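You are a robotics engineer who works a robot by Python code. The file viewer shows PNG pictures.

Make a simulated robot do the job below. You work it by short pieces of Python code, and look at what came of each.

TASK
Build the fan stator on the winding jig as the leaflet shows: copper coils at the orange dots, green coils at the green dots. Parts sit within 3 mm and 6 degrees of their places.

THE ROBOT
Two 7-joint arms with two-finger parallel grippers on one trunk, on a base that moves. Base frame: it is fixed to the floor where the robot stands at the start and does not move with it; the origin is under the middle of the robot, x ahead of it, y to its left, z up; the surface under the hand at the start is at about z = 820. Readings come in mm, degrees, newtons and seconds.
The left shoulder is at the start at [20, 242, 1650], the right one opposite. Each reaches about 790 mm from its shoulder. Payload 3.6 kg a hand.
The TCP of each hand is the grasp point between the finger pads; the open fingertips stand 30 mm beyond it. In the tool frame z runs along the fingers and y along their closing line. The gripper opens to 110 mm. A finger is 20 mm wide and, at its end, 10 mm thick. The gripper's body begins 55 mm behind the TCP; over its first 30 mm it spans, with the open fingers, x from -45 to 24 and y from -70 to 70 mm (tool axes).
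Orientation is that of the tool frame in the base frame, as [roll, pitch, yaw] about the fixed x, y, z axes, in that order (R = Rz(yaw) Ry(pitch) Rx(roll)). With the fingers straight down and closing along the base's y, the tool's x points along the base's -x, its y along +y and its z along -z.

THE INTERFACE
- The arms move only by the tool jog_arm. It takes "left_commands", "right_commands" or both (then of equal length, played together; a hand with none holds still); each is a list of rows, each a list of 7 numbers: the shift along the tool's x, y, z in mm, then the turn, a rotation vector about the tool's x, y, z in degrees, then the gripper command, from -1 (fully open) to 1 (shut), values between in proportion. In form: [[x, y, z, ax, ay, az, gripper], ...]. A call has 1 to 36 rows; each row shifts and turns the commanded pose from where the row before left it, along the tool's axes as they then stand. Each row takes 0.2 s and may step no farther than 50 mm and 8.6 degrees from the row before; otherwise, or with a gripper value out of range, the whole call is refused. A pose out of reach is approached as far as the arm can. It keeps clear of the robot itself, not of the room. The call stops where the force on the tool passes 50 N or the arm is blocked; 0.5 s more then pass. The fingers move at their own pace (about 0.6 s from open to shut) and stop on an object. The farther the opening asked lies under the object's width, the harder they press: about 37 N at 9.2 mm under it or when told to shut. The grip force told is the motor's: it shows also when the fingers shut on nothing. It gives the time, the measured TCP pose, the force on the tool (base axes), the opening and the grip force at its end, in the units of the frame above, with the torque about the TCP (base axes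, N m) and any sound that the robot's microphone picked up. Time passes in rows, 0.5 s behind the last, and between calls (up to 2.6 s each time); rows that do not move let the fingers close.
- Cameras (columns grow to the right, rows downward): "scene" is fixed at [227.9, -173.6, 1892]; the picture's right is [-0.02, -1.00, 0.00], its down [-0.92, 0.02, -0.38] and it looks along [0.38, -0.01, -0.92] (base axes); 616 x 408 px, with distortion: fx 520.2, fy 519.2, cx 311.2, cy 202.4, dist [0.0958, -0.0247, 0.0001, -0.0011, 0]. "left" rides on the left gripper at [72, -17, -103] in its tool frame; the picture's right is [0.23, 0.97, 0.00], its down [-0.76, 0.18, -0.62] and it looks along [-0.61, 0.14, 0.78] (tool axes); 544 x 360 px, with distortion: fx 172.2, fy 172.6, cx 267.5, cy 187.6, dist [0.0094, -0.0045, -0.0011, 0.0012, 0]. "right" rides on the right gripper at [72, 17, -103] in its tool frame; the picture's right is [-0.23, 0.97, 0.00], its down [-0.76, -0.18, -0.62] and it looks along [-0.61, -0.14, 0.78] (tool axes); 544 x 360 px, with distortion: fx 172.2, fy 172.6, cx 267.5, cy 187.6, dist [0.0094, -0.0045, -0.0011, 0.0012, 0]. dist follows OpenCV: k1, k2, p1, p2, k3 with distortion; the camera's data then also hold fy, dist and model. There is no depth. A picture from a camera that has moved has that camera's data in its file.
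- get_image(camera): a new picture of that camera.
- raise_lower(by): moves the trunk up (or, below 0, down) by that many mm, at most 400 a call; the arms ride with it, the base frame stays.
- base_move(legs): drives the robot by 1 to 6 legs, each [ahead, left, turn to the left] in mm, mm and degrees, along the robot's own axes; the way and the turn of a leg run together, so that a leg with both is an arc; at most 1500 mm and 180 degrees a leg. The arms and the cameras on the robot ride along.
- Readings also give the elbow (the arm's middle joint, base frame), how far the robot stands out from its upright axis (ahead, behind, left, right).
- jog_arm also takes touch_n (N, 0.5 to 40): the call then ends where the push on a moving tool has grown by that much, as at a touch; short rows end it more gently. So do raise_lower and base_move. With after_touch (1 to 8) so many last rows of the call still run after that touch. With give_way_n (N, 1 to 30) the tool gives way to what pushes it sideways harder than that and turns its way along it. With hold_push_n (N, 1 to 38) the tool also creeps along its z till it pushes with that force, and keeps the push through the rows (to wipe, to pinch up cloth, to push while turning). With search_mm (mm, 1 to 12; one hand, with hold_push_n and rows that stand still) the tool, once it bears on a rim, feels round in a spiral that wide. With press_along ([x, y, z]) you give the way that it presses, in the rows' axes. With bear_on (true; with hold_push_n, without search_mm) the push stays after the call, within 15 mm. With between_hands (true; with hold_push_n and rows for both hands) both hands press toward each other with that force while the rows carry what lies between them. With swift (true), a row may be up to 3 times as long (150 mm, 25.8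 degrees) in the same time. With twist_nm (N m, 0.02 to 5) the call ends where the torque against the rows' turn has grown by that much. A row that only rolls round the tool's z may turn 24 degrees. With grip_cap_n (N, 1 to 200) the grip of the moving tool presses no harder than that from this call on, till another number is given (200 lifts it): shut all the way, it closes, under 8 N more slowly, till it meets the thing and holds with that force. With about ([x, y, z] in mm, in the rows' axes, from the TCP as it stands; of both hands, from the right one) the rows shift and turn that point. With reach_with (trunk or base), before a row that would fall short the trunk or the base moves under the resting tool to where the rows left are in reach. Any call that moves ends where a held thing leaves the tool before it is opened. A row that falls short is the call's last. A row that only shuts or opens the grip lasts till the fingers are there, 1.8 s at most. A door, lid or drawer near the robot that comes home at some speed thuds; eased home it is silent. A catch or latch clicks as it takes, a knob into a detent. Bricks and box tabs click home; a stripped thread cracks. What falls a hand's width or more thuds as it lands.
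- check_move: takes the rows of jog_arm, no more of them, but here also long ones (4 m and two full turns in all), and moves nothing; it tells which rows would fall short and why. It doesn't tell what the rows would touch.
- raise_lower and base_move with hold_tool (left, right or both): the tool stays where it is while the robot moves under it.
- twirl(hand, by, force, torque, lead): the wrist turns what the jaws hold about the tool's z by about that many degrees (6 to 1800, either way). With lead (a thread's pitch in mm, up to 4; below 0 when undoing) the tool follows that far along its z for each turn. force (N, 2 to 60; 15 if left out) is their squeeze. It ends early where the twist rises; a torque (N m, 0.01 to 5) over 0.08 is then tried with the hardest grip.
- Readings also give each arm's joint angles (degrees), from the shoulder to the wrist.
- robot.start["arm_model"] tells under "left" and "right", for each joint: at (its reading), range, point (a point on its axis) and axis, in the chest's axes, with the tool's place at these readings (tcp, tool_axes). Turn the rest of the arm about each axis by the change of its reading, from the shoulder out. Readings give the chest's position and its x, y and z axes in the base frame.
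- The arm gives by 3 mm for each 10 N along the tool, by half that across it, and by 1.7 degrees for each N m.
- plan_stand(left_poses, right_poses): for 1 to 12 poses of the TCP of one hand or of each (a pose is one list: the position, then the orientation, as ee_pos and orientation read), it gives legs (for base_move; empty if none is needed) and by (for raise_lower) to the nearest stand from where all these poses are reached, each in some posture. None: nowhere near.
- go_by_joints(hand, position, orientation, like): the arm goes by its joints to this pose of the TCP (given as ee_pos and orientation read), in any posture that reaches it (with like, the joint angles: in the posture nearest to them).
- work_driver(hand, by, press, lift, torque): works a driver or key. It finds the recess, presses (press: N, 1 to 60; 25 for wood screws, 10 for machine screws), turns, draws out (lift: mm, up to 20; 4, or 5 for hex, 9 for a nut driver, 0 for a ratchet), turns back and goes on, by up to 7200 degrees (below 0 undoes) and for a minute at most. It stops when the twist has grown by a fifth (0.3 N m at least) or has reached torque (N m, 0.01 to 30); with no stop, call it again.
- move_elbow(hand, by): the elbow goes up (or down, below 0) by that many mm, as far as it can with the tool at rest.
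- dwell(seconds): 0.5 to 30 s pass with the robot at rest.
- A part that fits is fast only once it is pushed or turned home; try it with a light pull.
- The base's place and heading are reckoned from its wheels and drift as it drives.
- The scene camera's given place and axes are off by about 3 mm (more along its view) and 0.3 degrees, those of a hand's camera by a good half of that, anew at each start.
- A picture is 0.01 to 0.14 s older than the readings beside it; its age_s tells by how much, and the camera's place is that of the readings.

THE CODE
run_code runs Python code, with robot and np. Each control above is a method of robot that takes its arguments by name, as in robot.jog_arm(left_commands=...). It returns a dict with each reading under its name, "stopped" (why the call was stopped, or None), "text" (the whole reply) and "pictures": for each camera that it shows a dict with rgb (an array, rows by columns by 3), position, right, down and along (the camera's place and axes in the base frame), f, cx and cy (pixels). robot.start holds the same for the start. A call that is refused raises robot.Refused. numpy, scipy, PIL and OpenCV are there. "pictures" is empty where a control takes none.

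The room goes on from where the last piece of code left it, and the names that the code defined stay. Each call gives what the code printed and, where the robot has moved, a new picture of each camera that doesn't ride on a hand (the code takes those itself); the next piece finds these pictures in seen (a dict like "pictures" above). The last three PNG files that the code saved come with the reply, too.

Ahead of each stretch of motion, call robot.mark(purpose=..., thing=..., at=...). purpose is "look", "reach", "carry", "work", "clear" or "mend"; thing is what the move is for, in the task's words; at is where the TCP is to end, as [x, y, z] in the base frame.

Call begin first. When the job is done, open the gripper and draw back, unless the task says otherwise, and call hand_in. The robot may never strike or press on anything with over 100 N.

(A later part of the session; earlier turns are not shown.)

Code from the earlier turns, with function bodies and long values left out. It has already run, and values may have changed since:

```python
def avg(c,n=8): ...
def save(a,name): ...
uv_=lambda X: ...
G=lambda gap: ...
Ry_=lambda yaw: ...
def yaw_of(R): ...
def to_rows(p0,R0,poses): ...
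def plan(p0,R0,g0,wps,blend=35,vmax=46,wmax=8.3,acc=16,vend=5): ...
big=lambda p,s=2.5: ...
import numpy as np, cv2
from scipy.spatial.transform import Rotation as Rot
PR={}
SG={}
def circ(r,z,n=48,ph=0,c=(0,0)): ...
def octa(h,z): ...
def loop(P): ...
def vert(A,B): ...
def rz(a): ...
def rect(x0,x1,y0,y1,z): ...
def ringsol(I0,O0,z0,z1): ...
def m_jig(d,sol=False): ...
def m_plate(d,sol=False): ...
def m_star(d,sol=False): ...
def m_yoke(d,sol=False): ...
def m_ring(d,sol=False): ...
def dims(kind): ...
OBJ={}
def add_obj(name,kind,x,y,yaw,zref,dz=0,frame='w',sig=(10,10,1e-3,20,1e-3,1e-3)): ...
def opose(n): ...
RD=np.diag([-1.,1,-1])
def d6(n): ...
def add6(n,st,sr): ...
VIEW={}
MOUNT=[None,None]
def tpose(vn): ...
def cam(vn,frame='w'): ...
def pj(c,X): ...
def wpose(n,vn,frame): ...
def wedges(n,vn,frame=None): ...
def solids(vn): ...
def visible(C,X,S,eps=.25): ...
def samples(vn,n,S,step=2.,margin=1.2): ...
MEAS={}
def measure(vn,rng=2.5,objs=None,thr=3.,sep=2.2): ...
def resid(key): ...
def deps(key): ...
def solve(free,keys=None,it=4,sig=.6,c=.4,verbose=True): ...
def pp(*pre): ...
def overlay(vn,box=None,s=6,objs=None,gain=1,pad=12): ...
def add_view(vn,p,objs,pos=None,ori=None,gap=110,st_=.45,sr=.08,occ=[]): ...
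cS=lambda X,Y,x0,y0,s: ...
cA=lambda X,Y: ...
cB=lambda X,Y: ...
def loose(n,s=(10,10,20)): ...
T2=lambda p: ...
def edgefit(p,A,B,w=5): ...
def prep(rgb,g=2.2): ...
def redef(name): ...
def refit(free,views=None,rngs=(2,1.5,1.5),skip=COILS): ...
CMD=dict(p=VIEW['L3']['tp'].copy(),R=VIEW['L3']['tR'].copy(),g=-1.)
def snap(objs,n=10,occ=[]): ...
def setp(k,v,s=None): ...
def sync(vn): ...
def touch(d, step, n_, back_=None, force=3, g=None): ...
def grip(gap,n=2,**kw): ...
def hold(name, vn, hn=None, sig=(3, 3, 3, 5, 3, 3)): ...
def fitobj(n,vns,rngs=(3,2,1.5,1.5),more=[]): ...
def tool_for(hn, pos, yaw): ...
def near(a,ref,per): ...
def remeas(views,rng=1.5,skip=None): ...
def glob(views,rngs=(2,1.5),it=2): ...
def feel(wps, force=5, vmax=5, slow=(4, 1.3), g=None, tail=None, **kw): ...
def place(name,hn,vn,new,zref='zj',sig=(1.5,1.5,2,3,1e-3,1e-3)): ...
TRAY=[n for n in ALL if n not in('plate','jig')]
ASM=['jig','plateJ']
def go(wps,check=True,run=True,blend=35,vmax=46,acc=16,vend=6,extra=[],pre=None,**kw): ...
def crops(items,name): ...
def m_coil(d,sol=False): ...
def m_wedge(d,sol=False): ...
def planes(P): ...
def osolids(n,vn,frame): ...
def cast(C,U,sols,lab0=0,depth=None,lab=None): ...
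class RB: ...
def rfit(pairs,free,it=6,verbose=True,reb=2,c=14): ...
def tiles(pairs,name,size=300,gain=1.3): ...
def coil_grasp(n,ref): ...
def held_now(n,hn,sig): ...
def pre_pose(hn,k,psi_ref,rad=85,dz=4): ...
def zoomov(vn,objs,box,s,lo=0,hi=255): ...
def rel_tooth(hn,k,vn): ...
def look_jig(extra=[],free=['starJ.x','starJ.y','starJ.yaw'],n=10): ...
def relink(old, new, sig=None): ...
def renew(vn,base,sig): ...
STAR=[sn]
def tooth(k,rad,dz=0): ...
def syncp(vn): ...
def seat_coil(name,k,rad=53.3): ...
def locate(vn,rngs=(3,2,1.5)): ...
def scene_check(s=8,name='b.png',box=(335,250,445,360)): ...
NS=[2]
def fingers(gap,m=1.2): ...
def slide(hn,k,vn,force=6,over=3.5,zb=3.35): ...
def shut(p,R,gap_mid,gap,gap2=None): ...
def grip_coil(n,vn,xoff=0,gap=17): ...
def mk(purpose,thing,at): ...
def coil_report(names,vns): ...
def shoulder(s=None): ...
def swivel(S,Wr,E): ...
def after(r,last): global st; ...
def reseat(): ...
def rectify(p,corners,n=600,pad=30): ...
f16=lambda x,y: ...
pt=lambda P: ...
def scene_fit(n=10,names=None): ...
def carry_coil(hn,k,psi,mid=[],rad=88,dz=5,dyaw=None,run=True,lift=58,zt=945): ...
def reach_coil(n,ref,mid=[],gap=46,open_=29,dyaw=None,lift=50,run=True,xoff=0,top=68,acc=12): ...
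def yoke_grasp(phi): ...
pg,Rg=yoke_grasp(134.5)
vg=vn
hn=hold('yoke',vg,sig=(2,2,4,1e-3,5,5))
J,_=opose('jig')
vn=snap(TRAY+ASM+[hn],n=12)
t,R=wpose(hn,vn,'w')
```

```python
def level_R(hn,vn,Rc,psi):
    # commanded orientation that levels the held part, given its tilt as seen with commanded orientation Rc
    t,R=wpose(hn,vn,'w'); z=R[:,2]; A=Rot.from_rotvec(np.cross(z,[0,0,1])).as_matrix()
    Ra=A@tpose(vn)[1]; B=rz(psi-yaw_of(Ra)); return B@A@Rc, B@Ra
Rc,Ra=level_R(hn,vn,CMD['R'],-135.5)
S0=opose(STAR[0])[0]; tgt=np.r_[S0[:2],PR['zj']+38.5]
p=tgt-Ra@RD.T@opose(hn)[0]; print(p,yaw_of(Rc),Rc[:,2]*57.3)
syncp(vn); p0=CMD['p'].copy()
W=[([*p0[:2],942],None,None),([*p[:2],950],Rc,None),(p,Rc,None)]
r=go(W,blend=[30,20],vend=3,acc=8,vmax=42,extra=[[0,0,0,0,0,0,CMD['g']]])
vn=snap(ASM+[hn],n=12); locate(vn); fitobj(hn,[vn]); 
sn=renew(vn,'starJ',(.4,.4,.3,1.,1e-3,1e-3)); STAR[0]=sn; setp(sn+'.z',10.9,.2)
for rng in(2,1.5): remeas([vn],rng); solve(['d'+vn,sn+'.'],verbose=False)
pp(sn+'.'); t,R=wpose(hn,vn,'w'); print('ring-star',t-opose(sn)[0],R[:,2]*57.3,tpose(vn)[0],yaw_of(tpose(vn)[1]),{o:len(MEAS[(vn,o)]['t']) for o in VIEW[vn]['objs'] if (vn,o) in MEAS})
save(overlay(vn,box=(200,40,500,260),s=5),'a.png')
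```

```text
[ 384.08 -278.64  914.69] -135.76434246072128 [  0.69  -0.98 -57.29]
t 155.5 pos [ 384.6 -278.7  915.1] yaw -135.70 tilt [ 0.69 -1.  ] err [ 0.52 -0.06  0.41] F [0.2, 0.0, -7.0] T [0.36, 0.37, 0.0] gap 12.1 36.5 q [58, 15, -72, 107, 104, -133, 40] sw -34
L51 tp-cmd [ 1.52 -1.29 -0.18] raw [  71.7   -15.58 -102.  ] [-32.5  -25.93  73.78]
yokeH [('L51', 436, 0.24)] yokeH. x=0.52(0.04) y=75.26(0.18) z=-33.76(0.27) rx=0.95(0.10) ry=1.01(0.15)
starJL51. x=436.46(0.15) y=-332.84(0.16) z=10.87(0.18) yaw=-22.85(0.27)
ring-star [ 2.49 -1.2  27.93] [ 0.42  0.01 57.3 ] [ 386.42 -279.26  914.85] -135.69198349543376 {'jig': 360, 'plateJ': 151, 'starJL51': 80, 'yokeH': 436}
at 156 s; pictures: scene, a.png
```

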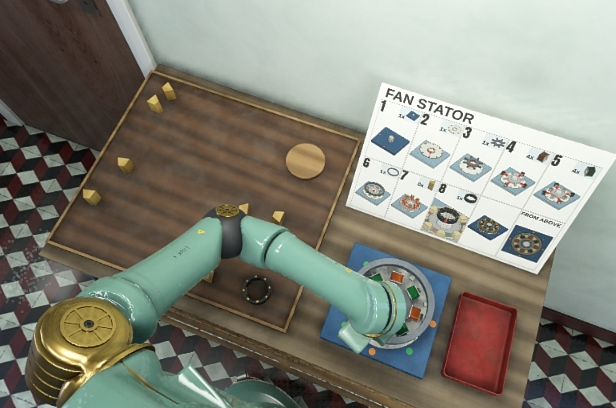

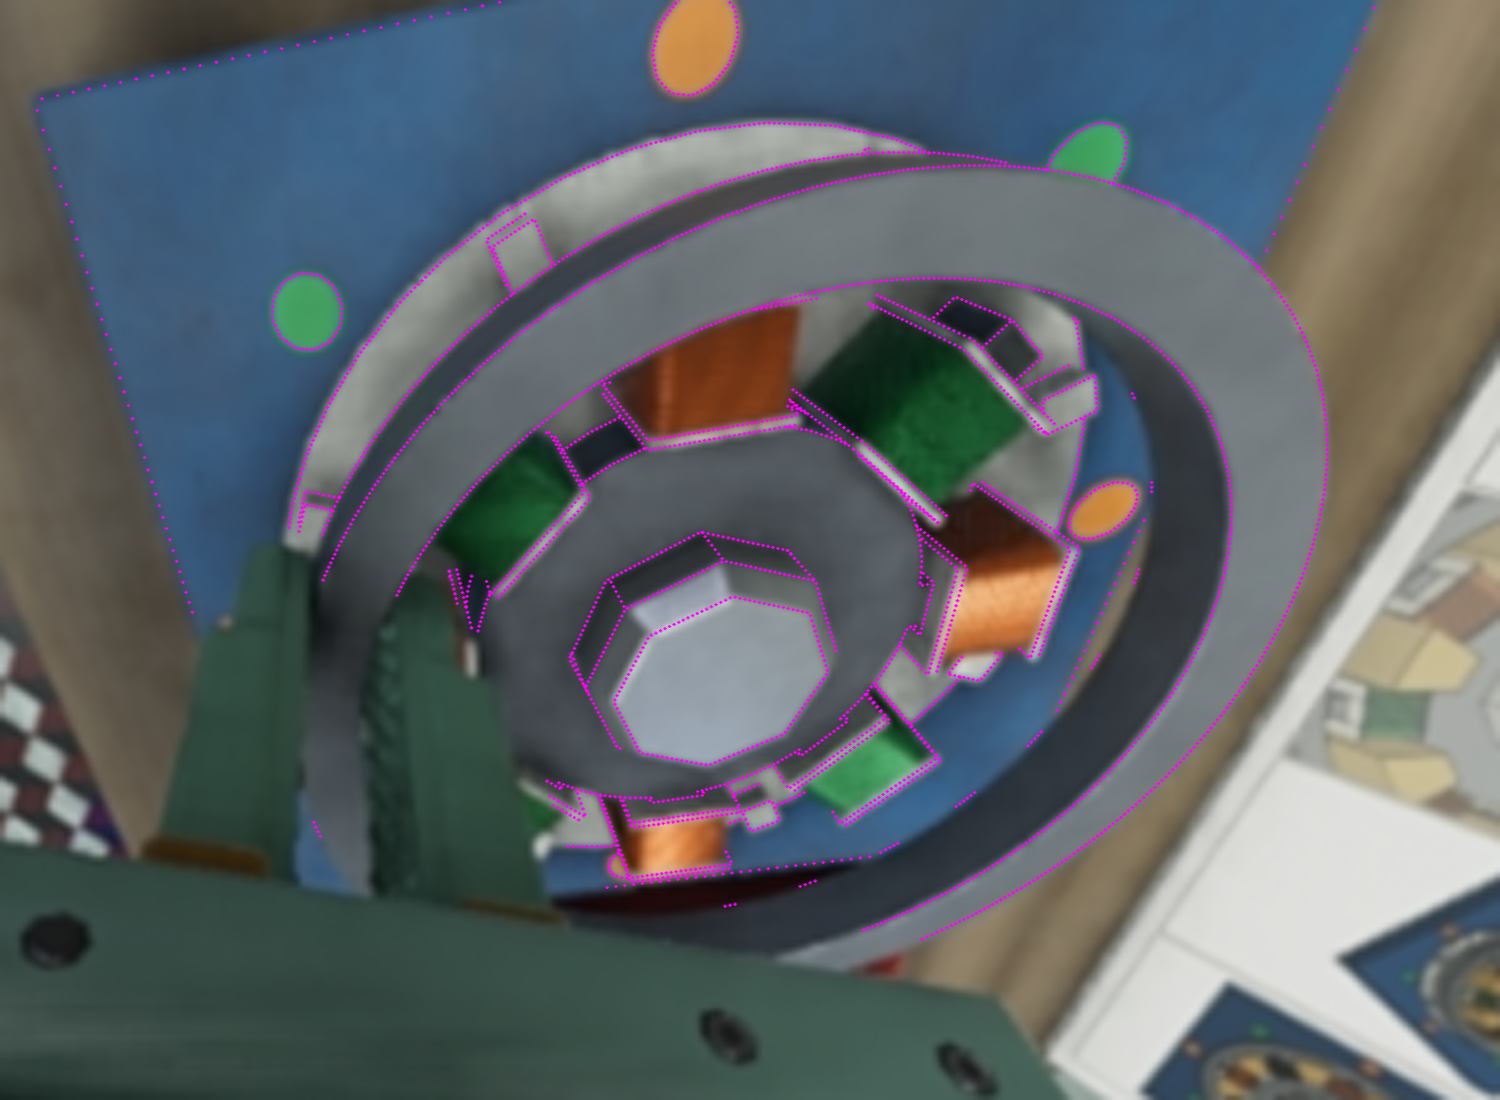

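```python
t,R=wpose(hn,vn,'w'); syncp(vn); d=opose(STAR[0])[0]-t; d[2]=0
p1=CMD['p']+d+[0,0,-3]; p2=CMD['p']+d+[0,0,PR['zj']+8.8-t[2]]
mk('carry','yoke ring',p2+[0,0,1])
r=feel([(p1,CMD['R']),(p2,CMD['R'])],force=5,vmax=3.5,slow=(4,1.3))
vn=snap(ASM+[hn],n=12); locate(vn); fitobj(hn,[vn]); 
t,R=wpose(hn,vn,'w'); print('ring-star',t-opose(STAR[0])[0],t[2]-PR['zj'],R[:,2]*57.3,tpose(vn)[0],yaw_of(tpose(vn)[1]))
save(overlay(vn,box=(200,40,500,260),s=5),'a.png')
```

```text
t 158.3 pos [ 380.4 -278.2  885.8] yaw -135.80 tilt [ 0.91 -0.93] err [-3.53 -0.14  0.96] F [0.6, -0.1, -3.3] T [0.48, 0.19, -0.02] gap 12.1 36.5 q [53, 14, -72, 105, 97, -131, 36] sw -37
L52 tp-cmd [-2.4  -1.57  1.08] raw [  71.53  -15.13 -103.47] [-32.46 -25.83  73.78]
yokeH [('L52', 353, 0.2)] yokeH. x=0.33(0.04) y=75.29(0.22) z=-33.49(0.35) rx=0.91(0.12) ry=0.98(0.19)
ring-star [-0.76 -0.04 -0.12] 10.754543699753526 [ 0.01  0.03 57.3 ] [ 382.8  -278.23  886.2 ] -135.68218945383688
at 158 s; pictures: scene, a.png
```

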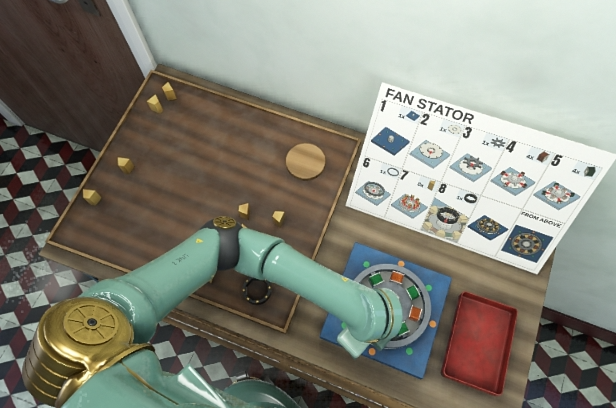

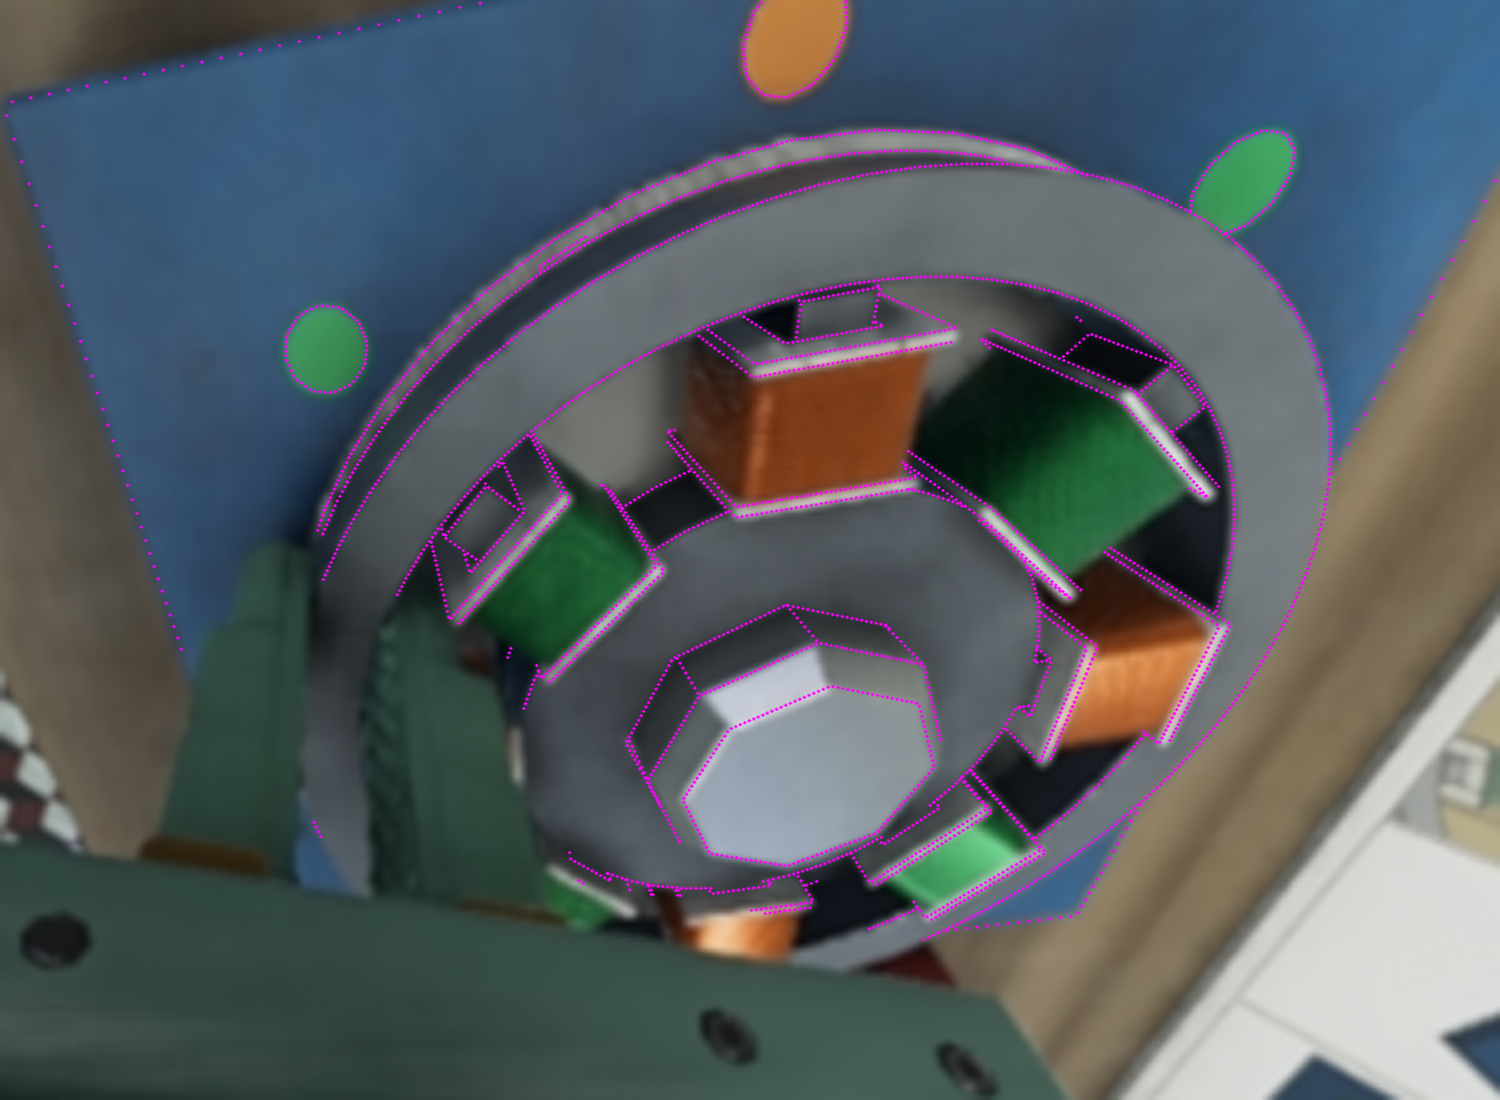

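```python
place('yoke',hn,vn,'yokeJ',sig=(1,1,.5,1e-3,1e-3,1e-3)); ASM.append('yokeJ')
syncp(vn); out=rz(134.5)@[1.2,0,0]; p0=CMD['p']+out
mk('clear','yoke ring',p0+[0,0,48])
pl=[(p0-out*.3+[0,0,-.4],CMD['R'],G(16.5)),(p0,CMD['R'],G(16.5))]+[(p0+[0,0,z],CMD['R'],G(16.5)) for z in (0,3,9,18,29,40,48)]
r=robot.jog_arm(left_commands=to_rows(CMD['p'],CMD['R'],pl)); after(r,pl[-1])
vn=snap(ASM,n=12); locate(vn); fitobj('yokeJ',[vn]); print(opose('yokeJ')[0]-opose('jig')[0])
save(overlay(vn,box=(200,40,500,260),s=5),'a.png')
```

```text
t 160.7 pos [ 381.2 -277.1  932.3] yaw -135.80 tilt [ 0.98 -1.  ] err [-0.76  0.28 -1.9 ] F [-0.1, 0.0, 0.4] T [0.01, 0.02, 0.02] gap 16.1 0.1 q [62, 15, -74, 109, 108, -134, 44] sw -30
L53 tp-cmd [ 0.33 -0.31 -0.91] raw [  72.65  -16.34 -105.23] [-32.47 -25.83  73.86]
yokeJ [('L53', 312, 0.17)] yokeJ. x=435.58(0.08) y=-332.80(0.07) z=10.80(0.14)
[-1.14  0.75 10.8 ]
at 161 s; pictures: scene, a.png
```

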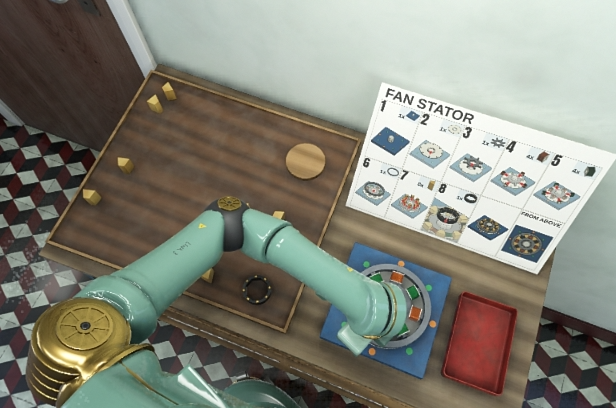

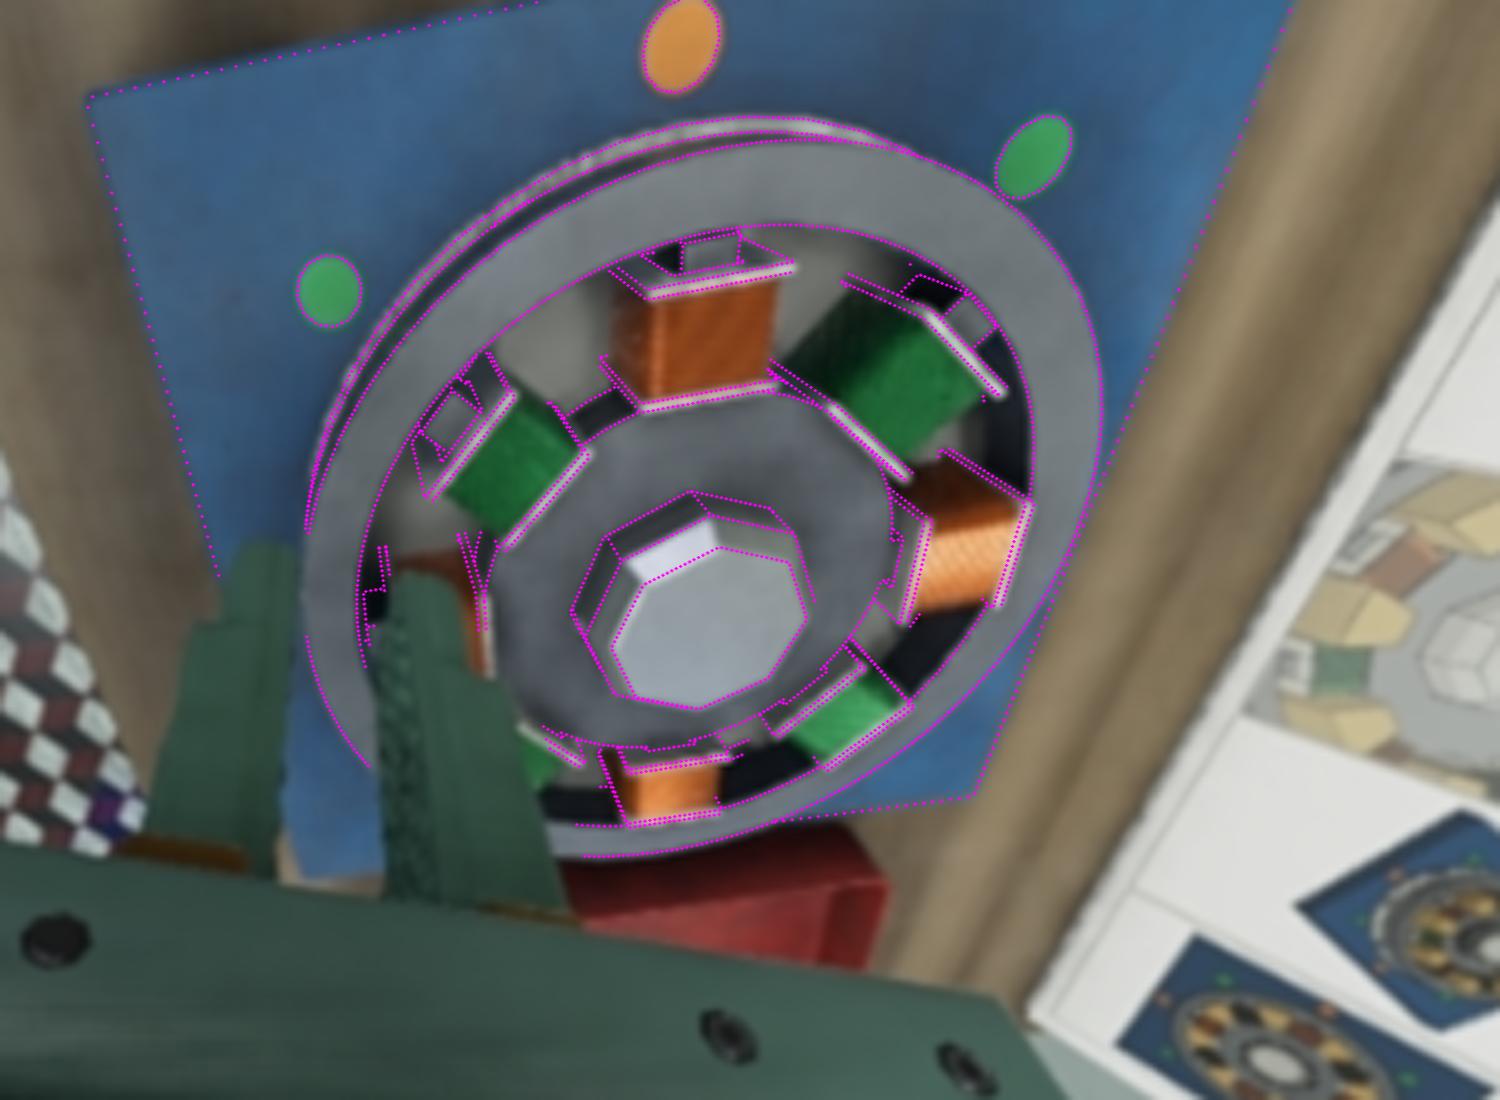

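```python
save(big(VIEW['L53']['p'],3),'a.png')
NS[0]+=1; sn='S%d'%NS[0]; add_view(sn,avg('scene',12),['w1','w2','w3b','w4'])
old={n:(opose(n)[0].copy(),PR[n+'.yaw']) for n in VIEW[sn]['objs']}
for n in old: loose(n,(3,3,5))
rfit([(sn,n) for n in old],[n+'.' for n in old],it=6)
for n in old: print(n,opose(n)[0],opose(n)[0]-old[n][0],PR[n+'.yaw'],PR[n+'.yaw']-old[n][1])
a=overlay(sn,(70,70,190,215),7); b=cv2.resize(VIEW[sn]['p']['rgb'][70:215,70:190],a.shape[1::-1],interpolation=cv2.INTER_CUBIC); save(np.hstack([a,b]),'b.png')
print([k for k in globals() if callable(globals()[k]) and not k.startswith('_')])
```

```text
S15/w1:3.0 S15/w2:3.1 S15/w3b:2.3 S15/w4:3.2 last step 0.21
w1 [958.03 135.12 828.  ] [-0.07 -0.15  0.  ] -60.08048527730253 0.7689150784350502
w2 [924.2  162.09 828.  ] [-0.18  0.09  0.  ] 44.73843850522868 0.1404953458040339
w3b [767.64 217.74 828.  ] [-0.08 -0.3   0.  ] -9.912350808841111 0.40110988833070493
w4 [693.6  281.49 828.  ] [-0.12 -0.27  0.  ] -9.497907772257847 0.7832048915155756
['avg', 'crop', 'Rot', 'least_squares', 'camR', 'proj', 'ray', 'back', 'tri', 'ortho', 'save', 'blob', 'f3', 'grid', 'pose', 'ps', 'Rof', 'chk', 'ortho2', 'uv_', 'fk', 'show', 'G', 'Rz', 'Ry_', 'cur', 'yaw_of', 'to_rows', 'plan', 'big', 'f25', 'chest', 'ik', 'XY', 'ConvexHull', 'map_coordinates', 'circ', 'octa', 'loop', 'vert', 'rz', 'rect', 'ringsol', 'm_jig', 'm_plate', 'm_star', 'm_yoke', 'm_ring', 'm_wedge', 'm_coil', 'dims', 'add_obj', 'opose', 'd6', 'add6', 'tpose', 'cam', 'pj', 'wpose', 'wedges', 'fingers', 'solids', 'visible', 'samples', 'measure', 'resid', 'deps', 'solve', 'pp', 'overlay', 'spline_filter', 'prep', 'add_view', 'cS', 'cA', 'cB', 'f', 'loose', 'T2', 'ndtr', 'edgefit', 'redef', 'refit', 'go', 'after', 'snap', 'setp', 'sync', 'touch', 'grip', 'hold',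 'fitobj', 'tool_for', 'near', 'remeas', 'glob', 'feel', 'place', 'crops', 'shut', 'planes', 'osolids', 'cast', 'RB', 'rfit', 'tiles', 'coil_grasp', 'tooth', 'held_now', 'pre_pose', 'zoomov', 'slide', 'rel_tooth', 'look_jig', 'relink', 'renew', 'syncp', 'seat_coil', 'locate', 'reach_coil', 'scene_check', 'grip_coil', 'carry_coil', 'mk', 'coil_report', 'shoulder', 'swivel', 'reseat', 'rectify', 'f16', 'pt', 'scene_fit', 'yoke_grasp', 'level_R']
at 161 s; pictures: a.png, b.png
```

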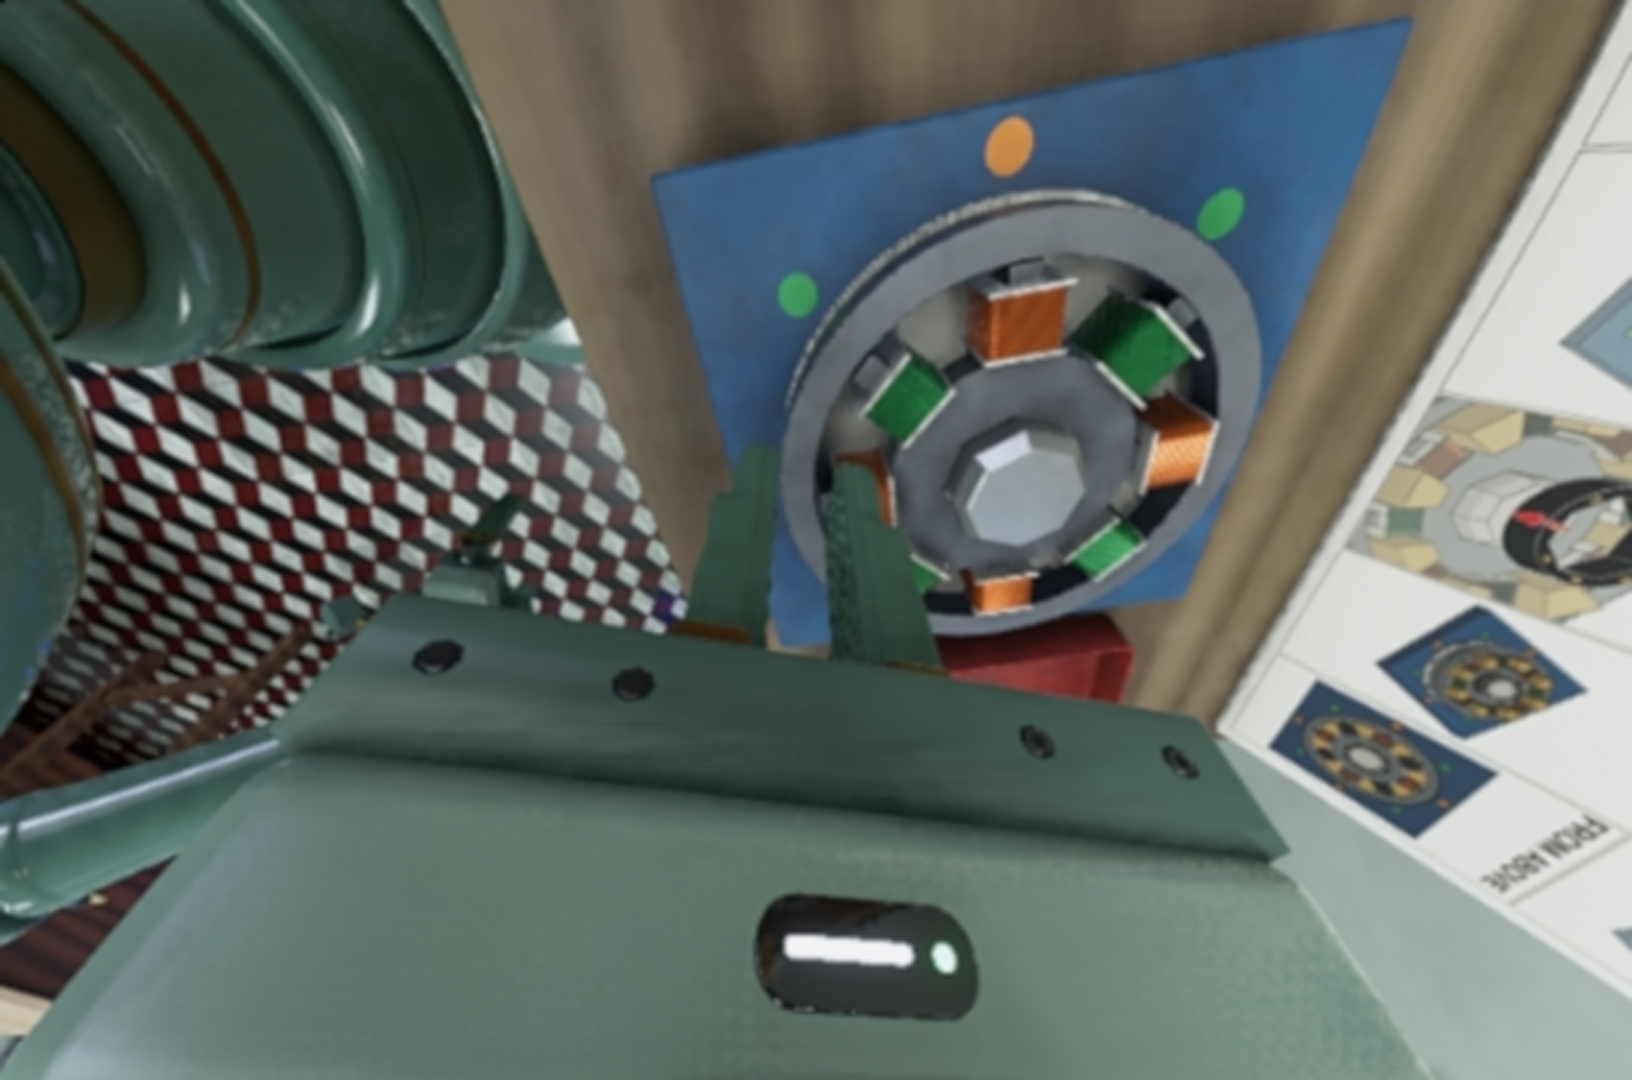

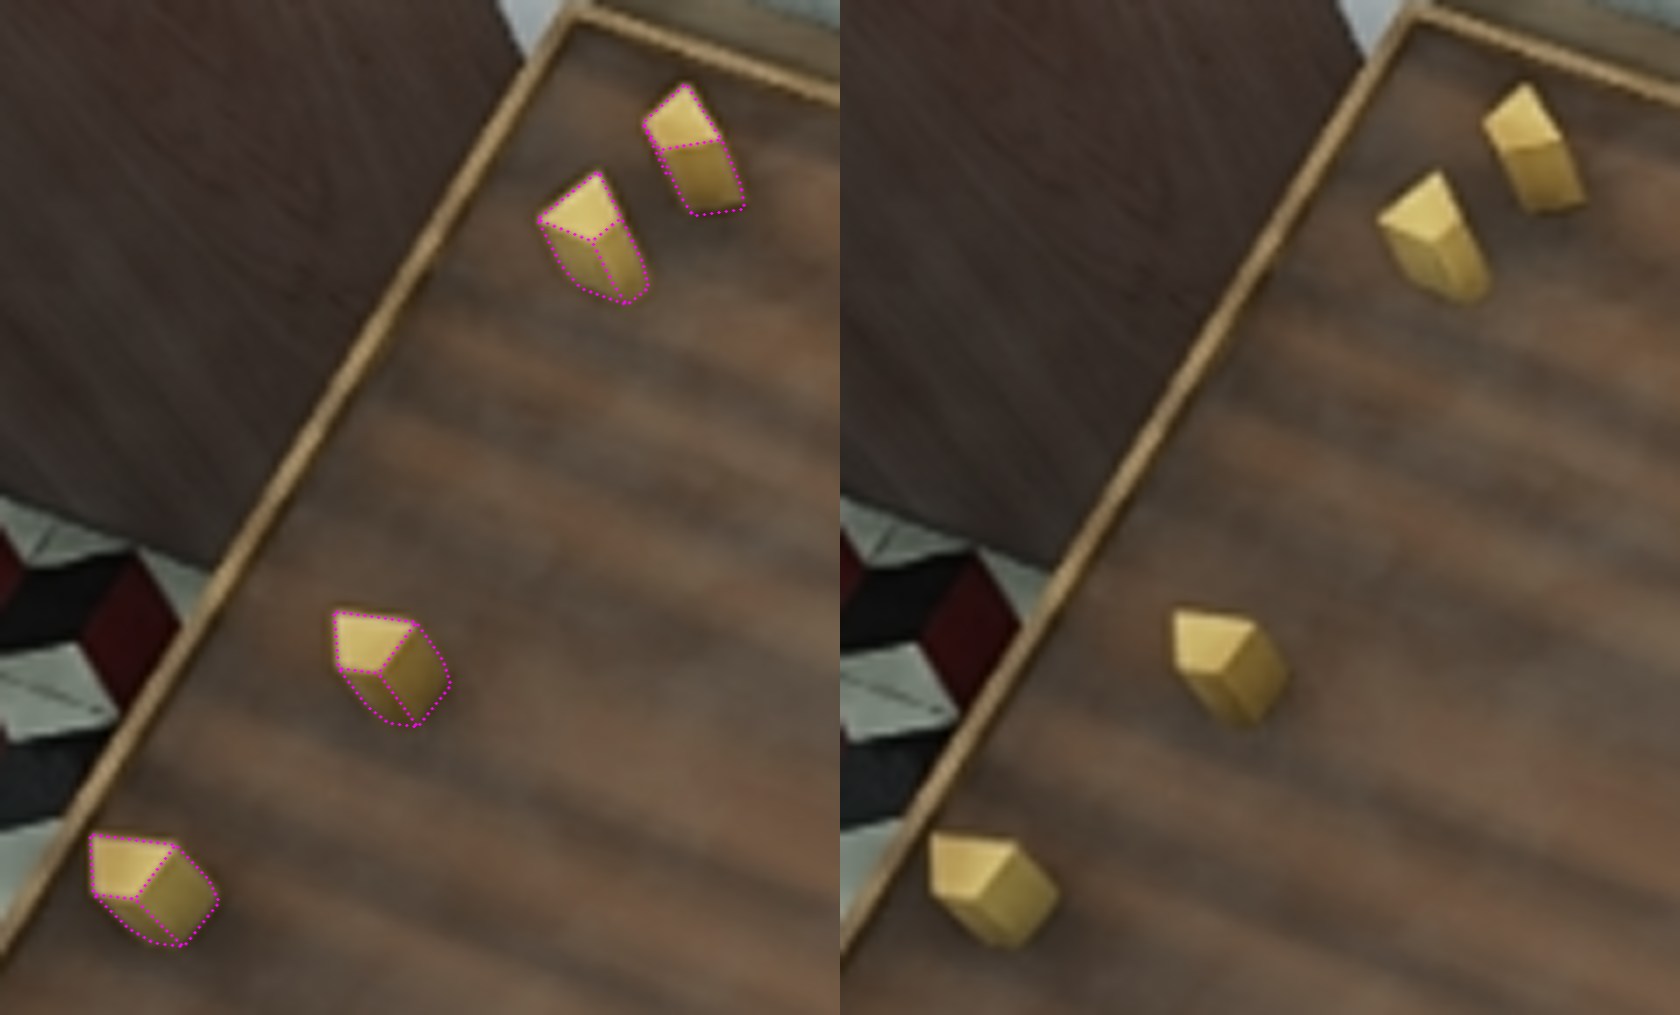

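```python
add_obj('tst','wedge',0,0,30,None,frame='t'); PR['tst.rx']=10; PR['tst.ry']=20
print(opose('tst')[1], Rot.from_euler('xyz',[10,20,30],degrees=True).as_matrix(), rz(30)@Rot.from_rotvec([10,20,0],degrees=True).as_matrix())
del OBJ['tst']
for k in [k for k in PR if k.startswith('tst.')]: del PR[k]; del SG[k]
def wedge_grasp(n,ref,lean=0,depth=9.5):
    t,_=opose(n); psi=near(PR[n+'.yaw']+90,ref,180)
    R=rz(psi)@Rot.from_rotvec([0,lean,0],degrees=True).as_matrix()@RD
    return t+[0,0,PR['wedge:h']-depth]-30*R[:,2],R
def slot_pose(phi,psi,lean=0,depth=9.5,dz=0):
    t=opose('jig')[0]+rz(phi)@[57.6,0,3.25+dz]; R=rz(psi)@Rot.from_rotvec([0,lean,0],degrees=True).as_matrix()@RD
    return t+[0,0,PR['wedge:h']-depth]-30*R[:,2],R
S=shoulder(); print(S)
for n,ref,lean in [('w3b',-100,0),('w4',-100,0),('w2',-225,15),('w2',-225,20),('w2',-45,-20),('w1',-151,20),('w1',-151,25)]:
    p,R=wedge_grasp(n,ref,lean); print(n,lean,p,np.linalg.norm(p-190*R[:,2]-S))
```

```text
[[ 0.8  -0.47  0.38]
 [ 0.5   0.87  0.02]
 [-0.34  0.17  0.92]] [[ 0.81 -0.44  0.38]
 [ 0.47  0.88  0.02]
 [-0.34  0.16  0.93]] [[ 0.8  -0.47  0.38]
 [ 0.5   0.87  0.02]
 [-0.34  0.17  0.92]]
[ 321.36  104.67 1227.54]
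w3b 0 [767.64 217.74 889.84] 483.49177101595075
w4 0 [693.6  281.49 889.84] 437.7735511573021
w2 15 [918.74 167.61 888.81] 591.9156121147638
w2 20 [916.98 169.38 888.03] 583.5817329121835
w2 -20 [916.98 169.38 888.03] 583.5817329121835
w1 20 [949.14 130.   888.03] 593.7354008105156
w1 25 [947.04 128.8  887.03] 581.2186840479907
at 161 s; pictures: none, as the robot has not moved
```

```python
def test(wps,**kw):
    # long rows along waypoints
    pl=[]; p0,R0=CMD['p'],CMD['R']
    P=plan(p0,R0,0,wps,blend=1,vmax=200,wmax=40,acc=200,vend=200)
    return robot.check_move(left_commands=to_rows(p0,R0,P))['text'][:400]
for phi,psi,lean in [(44,-46,0),(-1,-91,0),(89,-181,20),(-136,-226,22),(179,-271,22),(-46,-136,0),(-91,-181,0)]:
    p,R=slot_pose(phi,psi,lean); print(phi,psi,lean,p,test([(p+[0,0,60],R,None,psi+135),(p,R,None)]))
M=np.array([640,-60,965.])
for n,ref,lean in [('w3b',-100,0),('w4',-100,0),('w2',-225,15),('w2',-225,20),('w1',-151,20),('w1',-151,25)]:
    p,R=wedge_grasp(n,ref,lean); print(n,lean,test([(M,None,None),(p+[0,0,60],R,None),(p,R,None)]))
```

```text
44 -46 0 [ 478.16 -293.54  908.82] every row is in reach
-1 -91 0 [ 494.32 -334.55  908.82] every row is in reach
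89 -181 20 [ 427.47 -275.78  907.01] every row is in reach
-136 -226 22 [ 387.48 -365.48  906.64] every row is in reach
179 -271 22 [ 379.33 -321.31  906.64] every row is in reach
-46 -136 0 [ 476.74 -374.98  908.82] every row is in reach
-91 -181 0 [ 435.72 -391.14  908.82] every row is in reach
w3b 0 every row is in reach
w4 0 every row is in reach
w2 15 left hand would fall short: row 5 (row 5: joint 7 at its end (1 is at the shoulder); short by 37.0 mm and 8.0 degrees; another posture of the arm reaches the last pose; with reach_with the robot looks for a place from which the rows are in reach)
w2 20 left hand would fall short: row 5 (row 5: joint 7 at its end (1 is at the shoulder); short by 42.0 mm and 8.0 degrees; another posture of the arm reaches the last pose; with reach_with the robot looks for a place from which the rows are in reach)
w1 20 every row is in reach
w1 25 every row is in reach
at 161 s; pictures: scene
```

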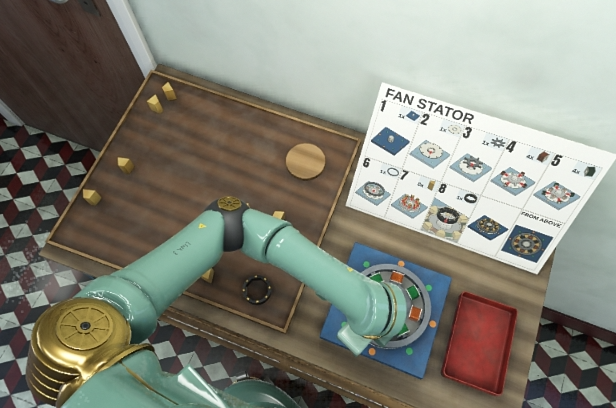

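```python
def hold3(name,vn,sig):
    hn=name+'H'; t,R=wpose(name,vn,'t'); z=R[:,2]; ax=np.cross([0,0,1],z); s=np.linalg.norm(ax)
    sw=ax/max(s,1e-9)*np.arctan2(s,z[2]); T=Rot.from_rotvec(-sw).as_matrix()@R; yaw=np.degrees(np.arctan2(T[1,0],T[0,0])); l=np.degrees(rz(-yaw)@sw)
    add_obj(hn,OBJ[name]['kind'],t[0],t[1],yaw,None,dz=t[2],frame='t',sig=sig); setp(hn+'.rx',l[0]); setp(hn+'.ry',l[1])
    assert np.abs(opose(hn)[1]-R).max()<1e-6; return hn
MID=np.array([640,-60,965.])
def reach_wedge(n,ref,lean=0,mid=[],gap=42,lift=38,top=66,dyaw=None,run=True,acc=12,depth=9.5,short=0,back=0):
    pg,Rg=wedge_grasp(n,ref,lean,depth); pg=pg+[0,0,short]; p0=CMD['p'].copy(); mk('reach','wedge',pg)
    W=[(p0+[0,0,lift],None,None)]+mid+[(pg+[0,0,top]+back*np.r_[-Rg[:2,2],0],Rg,G(gap),dyaw),(pg,Rg,None)]
    r=go(W,blend=[20]+[90]*len(mid)+[26],vend=3,acc=acc,run=run)
    if not r: return None
    vn=snap(TRAY+ASM); locate(vn); loose(n,(3,3,4)); rfit([(vn,n)],[n+'.'],it=6); t,R=wpose(n,vn,'t')
    print('in hand',t,'top',t+R[:,2]*(PR['wedge:h']-depth),np.degrees(np.arctan2(R[1,0],R[0,0])),'arm err',tpose(vn)[0]-CMD['p'],{o:len(MEAS[(vn,o)]['t']) for o in VIEW[vn]['objs'] if (vn,o) in MEAS})
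    save(np.hstack([overlay(vn,box=(200,100,340,220),s=6),cv2.resize(VIEW[vn]['p']['rgb'][100:220,200:340],None,fx=6,fy=6,interpolation=cv2.INTER_CUBIC)]),'a.png'); return vn
syncp('L53')
R1=Ry_(-118)
vn=reach_wedge('w3b',-100,mid=[(MID,R1,G(42))],lift=26)
```

```text
t 165.2 pos [764.2 220.2 890.7] yaw -99.60 tilt [0.12 0.08] err [-3.44  2.46  0.86] F [-0.4, -0.3, 0.4] T [-0.02, 0.0, -0.01] gap 42.2 0.1 q [24, 98, -56, 86, 119, -62, -52] sw 35
L54 tp-cmd [-2.17  1.33  0.33] raw [  70.27  -15.94 -102.11] [-32.63 -25.94  73.77]
L54/w3b:1.2 last step 0.01
in hand [  1.25   1.63 -61.67] top [  1.24   1.67 -29.84] 89.4327988011512 arm err [-1.52  1.43 -0.16] {'w1': 24, 'w2': 74, 'w3b': 64, 'w4': 106}
at 165 s; pictures: scene, a.png
```

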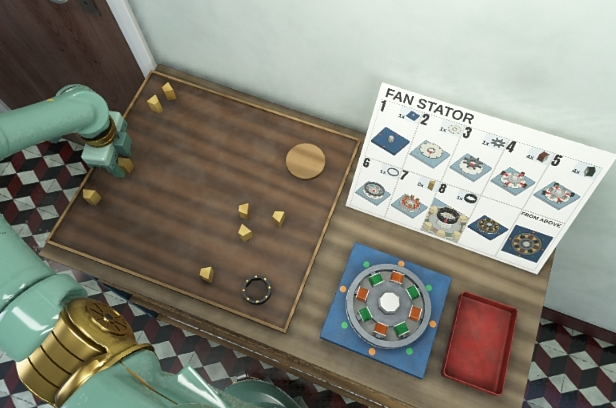

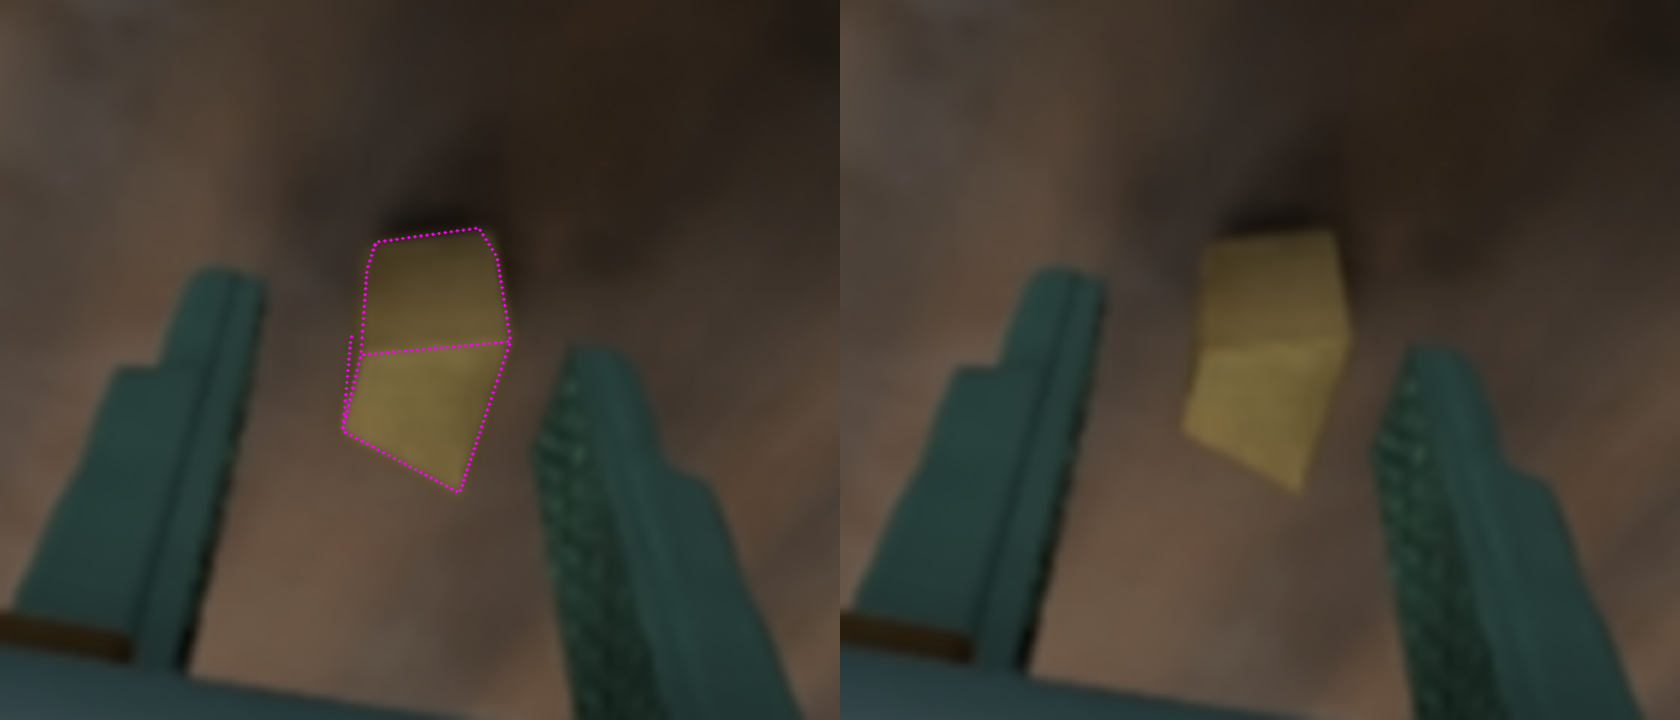

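```python
print({k:(round(PR[k],2),SG[k]) for k in PR if k.startswith('wedge:')})
save(255*(np.clip(overlay(vn,box=(0,0,544,250),s=3),0,255)/255)**.75,'b.png')
pairs=[]
for v in VIEW:
    if VIEW[v]['kind']!='left' or int(v[1:])<20: continue
    for n in VIEW[v]['objs']:
        if n in ('w4','w5','w6','w7','w8','w3b','w2','w1'):
            d=np.linalg.norm(opose(n)[0]+[0,0,20]-(tpose(v)[0]+tpose(v)[1]@MOUNT[0]))
            if d<215:
                b=RB(v,n)
                if b.ok: pairs.append((v,n,round(d)))
print(pairs)
tiles([(v,n) for v,n,d in pairs][-15:],'a.png',300)
```

```text
{'wedge:l': (np.float64(18.94), (20.0, 3.0)), 'wedge:a': (np.float64(6.21), (6.0, 3.0)), 'wedge:b': (np.float64(12.84), (14.0, 3.0)), 'wedge:h': (np.float64(41.33), (38.0, 3.0)), 'wedge:hm': (np.float64(14.61), (20.0, 6)), 'wedge:e0': (np.float64(1.38), (1.0, 2)), 'wedge:e1': (np.float64(1.6), (1.0, 2)), 'wedge:a0': (np.float64(4.68), (5.0, 2)), 'wedge:b0': (np.float64(11.05), (11.0, 2))}
[('L20', 'w5', 135), ('L20', 'w6', 137), ('L20', 'w7', 141), ('L23', 'w4', 156), ('L24', 'w4', 155), ('L27', 'w1', 194), ('L27', 'w2', 172), ('L28', 'w1', 194), ('L28', 'w2', 172), ('L29', 'w1', 198), ('L29', 'w2', 175), ('L32', 'w5', 193), ('L32', 'w6', 181), ('L32', 'w7', 160), ('L33', 'w5', 193), ('L33', 'w6', 181), ('L33', 'w7', 160), ('L36', 'w6', 129), ('L37', 'w6', 132), ('L40', 'w4', 162), ('L41', 'w4', 162), ('L44', 'w3b', 146), ('L44', 'w4', 173), ('L45', 'w3b', 145), ('L45', 'w4', 172), ('L48', 'w3b', 127), ('L49', 'w3b', 128), ('L50', 'w3b', 157), ('L54', 'w3b', 164), ('L54', 'w4', 160)]
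at 165 s; pictures: b.png, a.png
```

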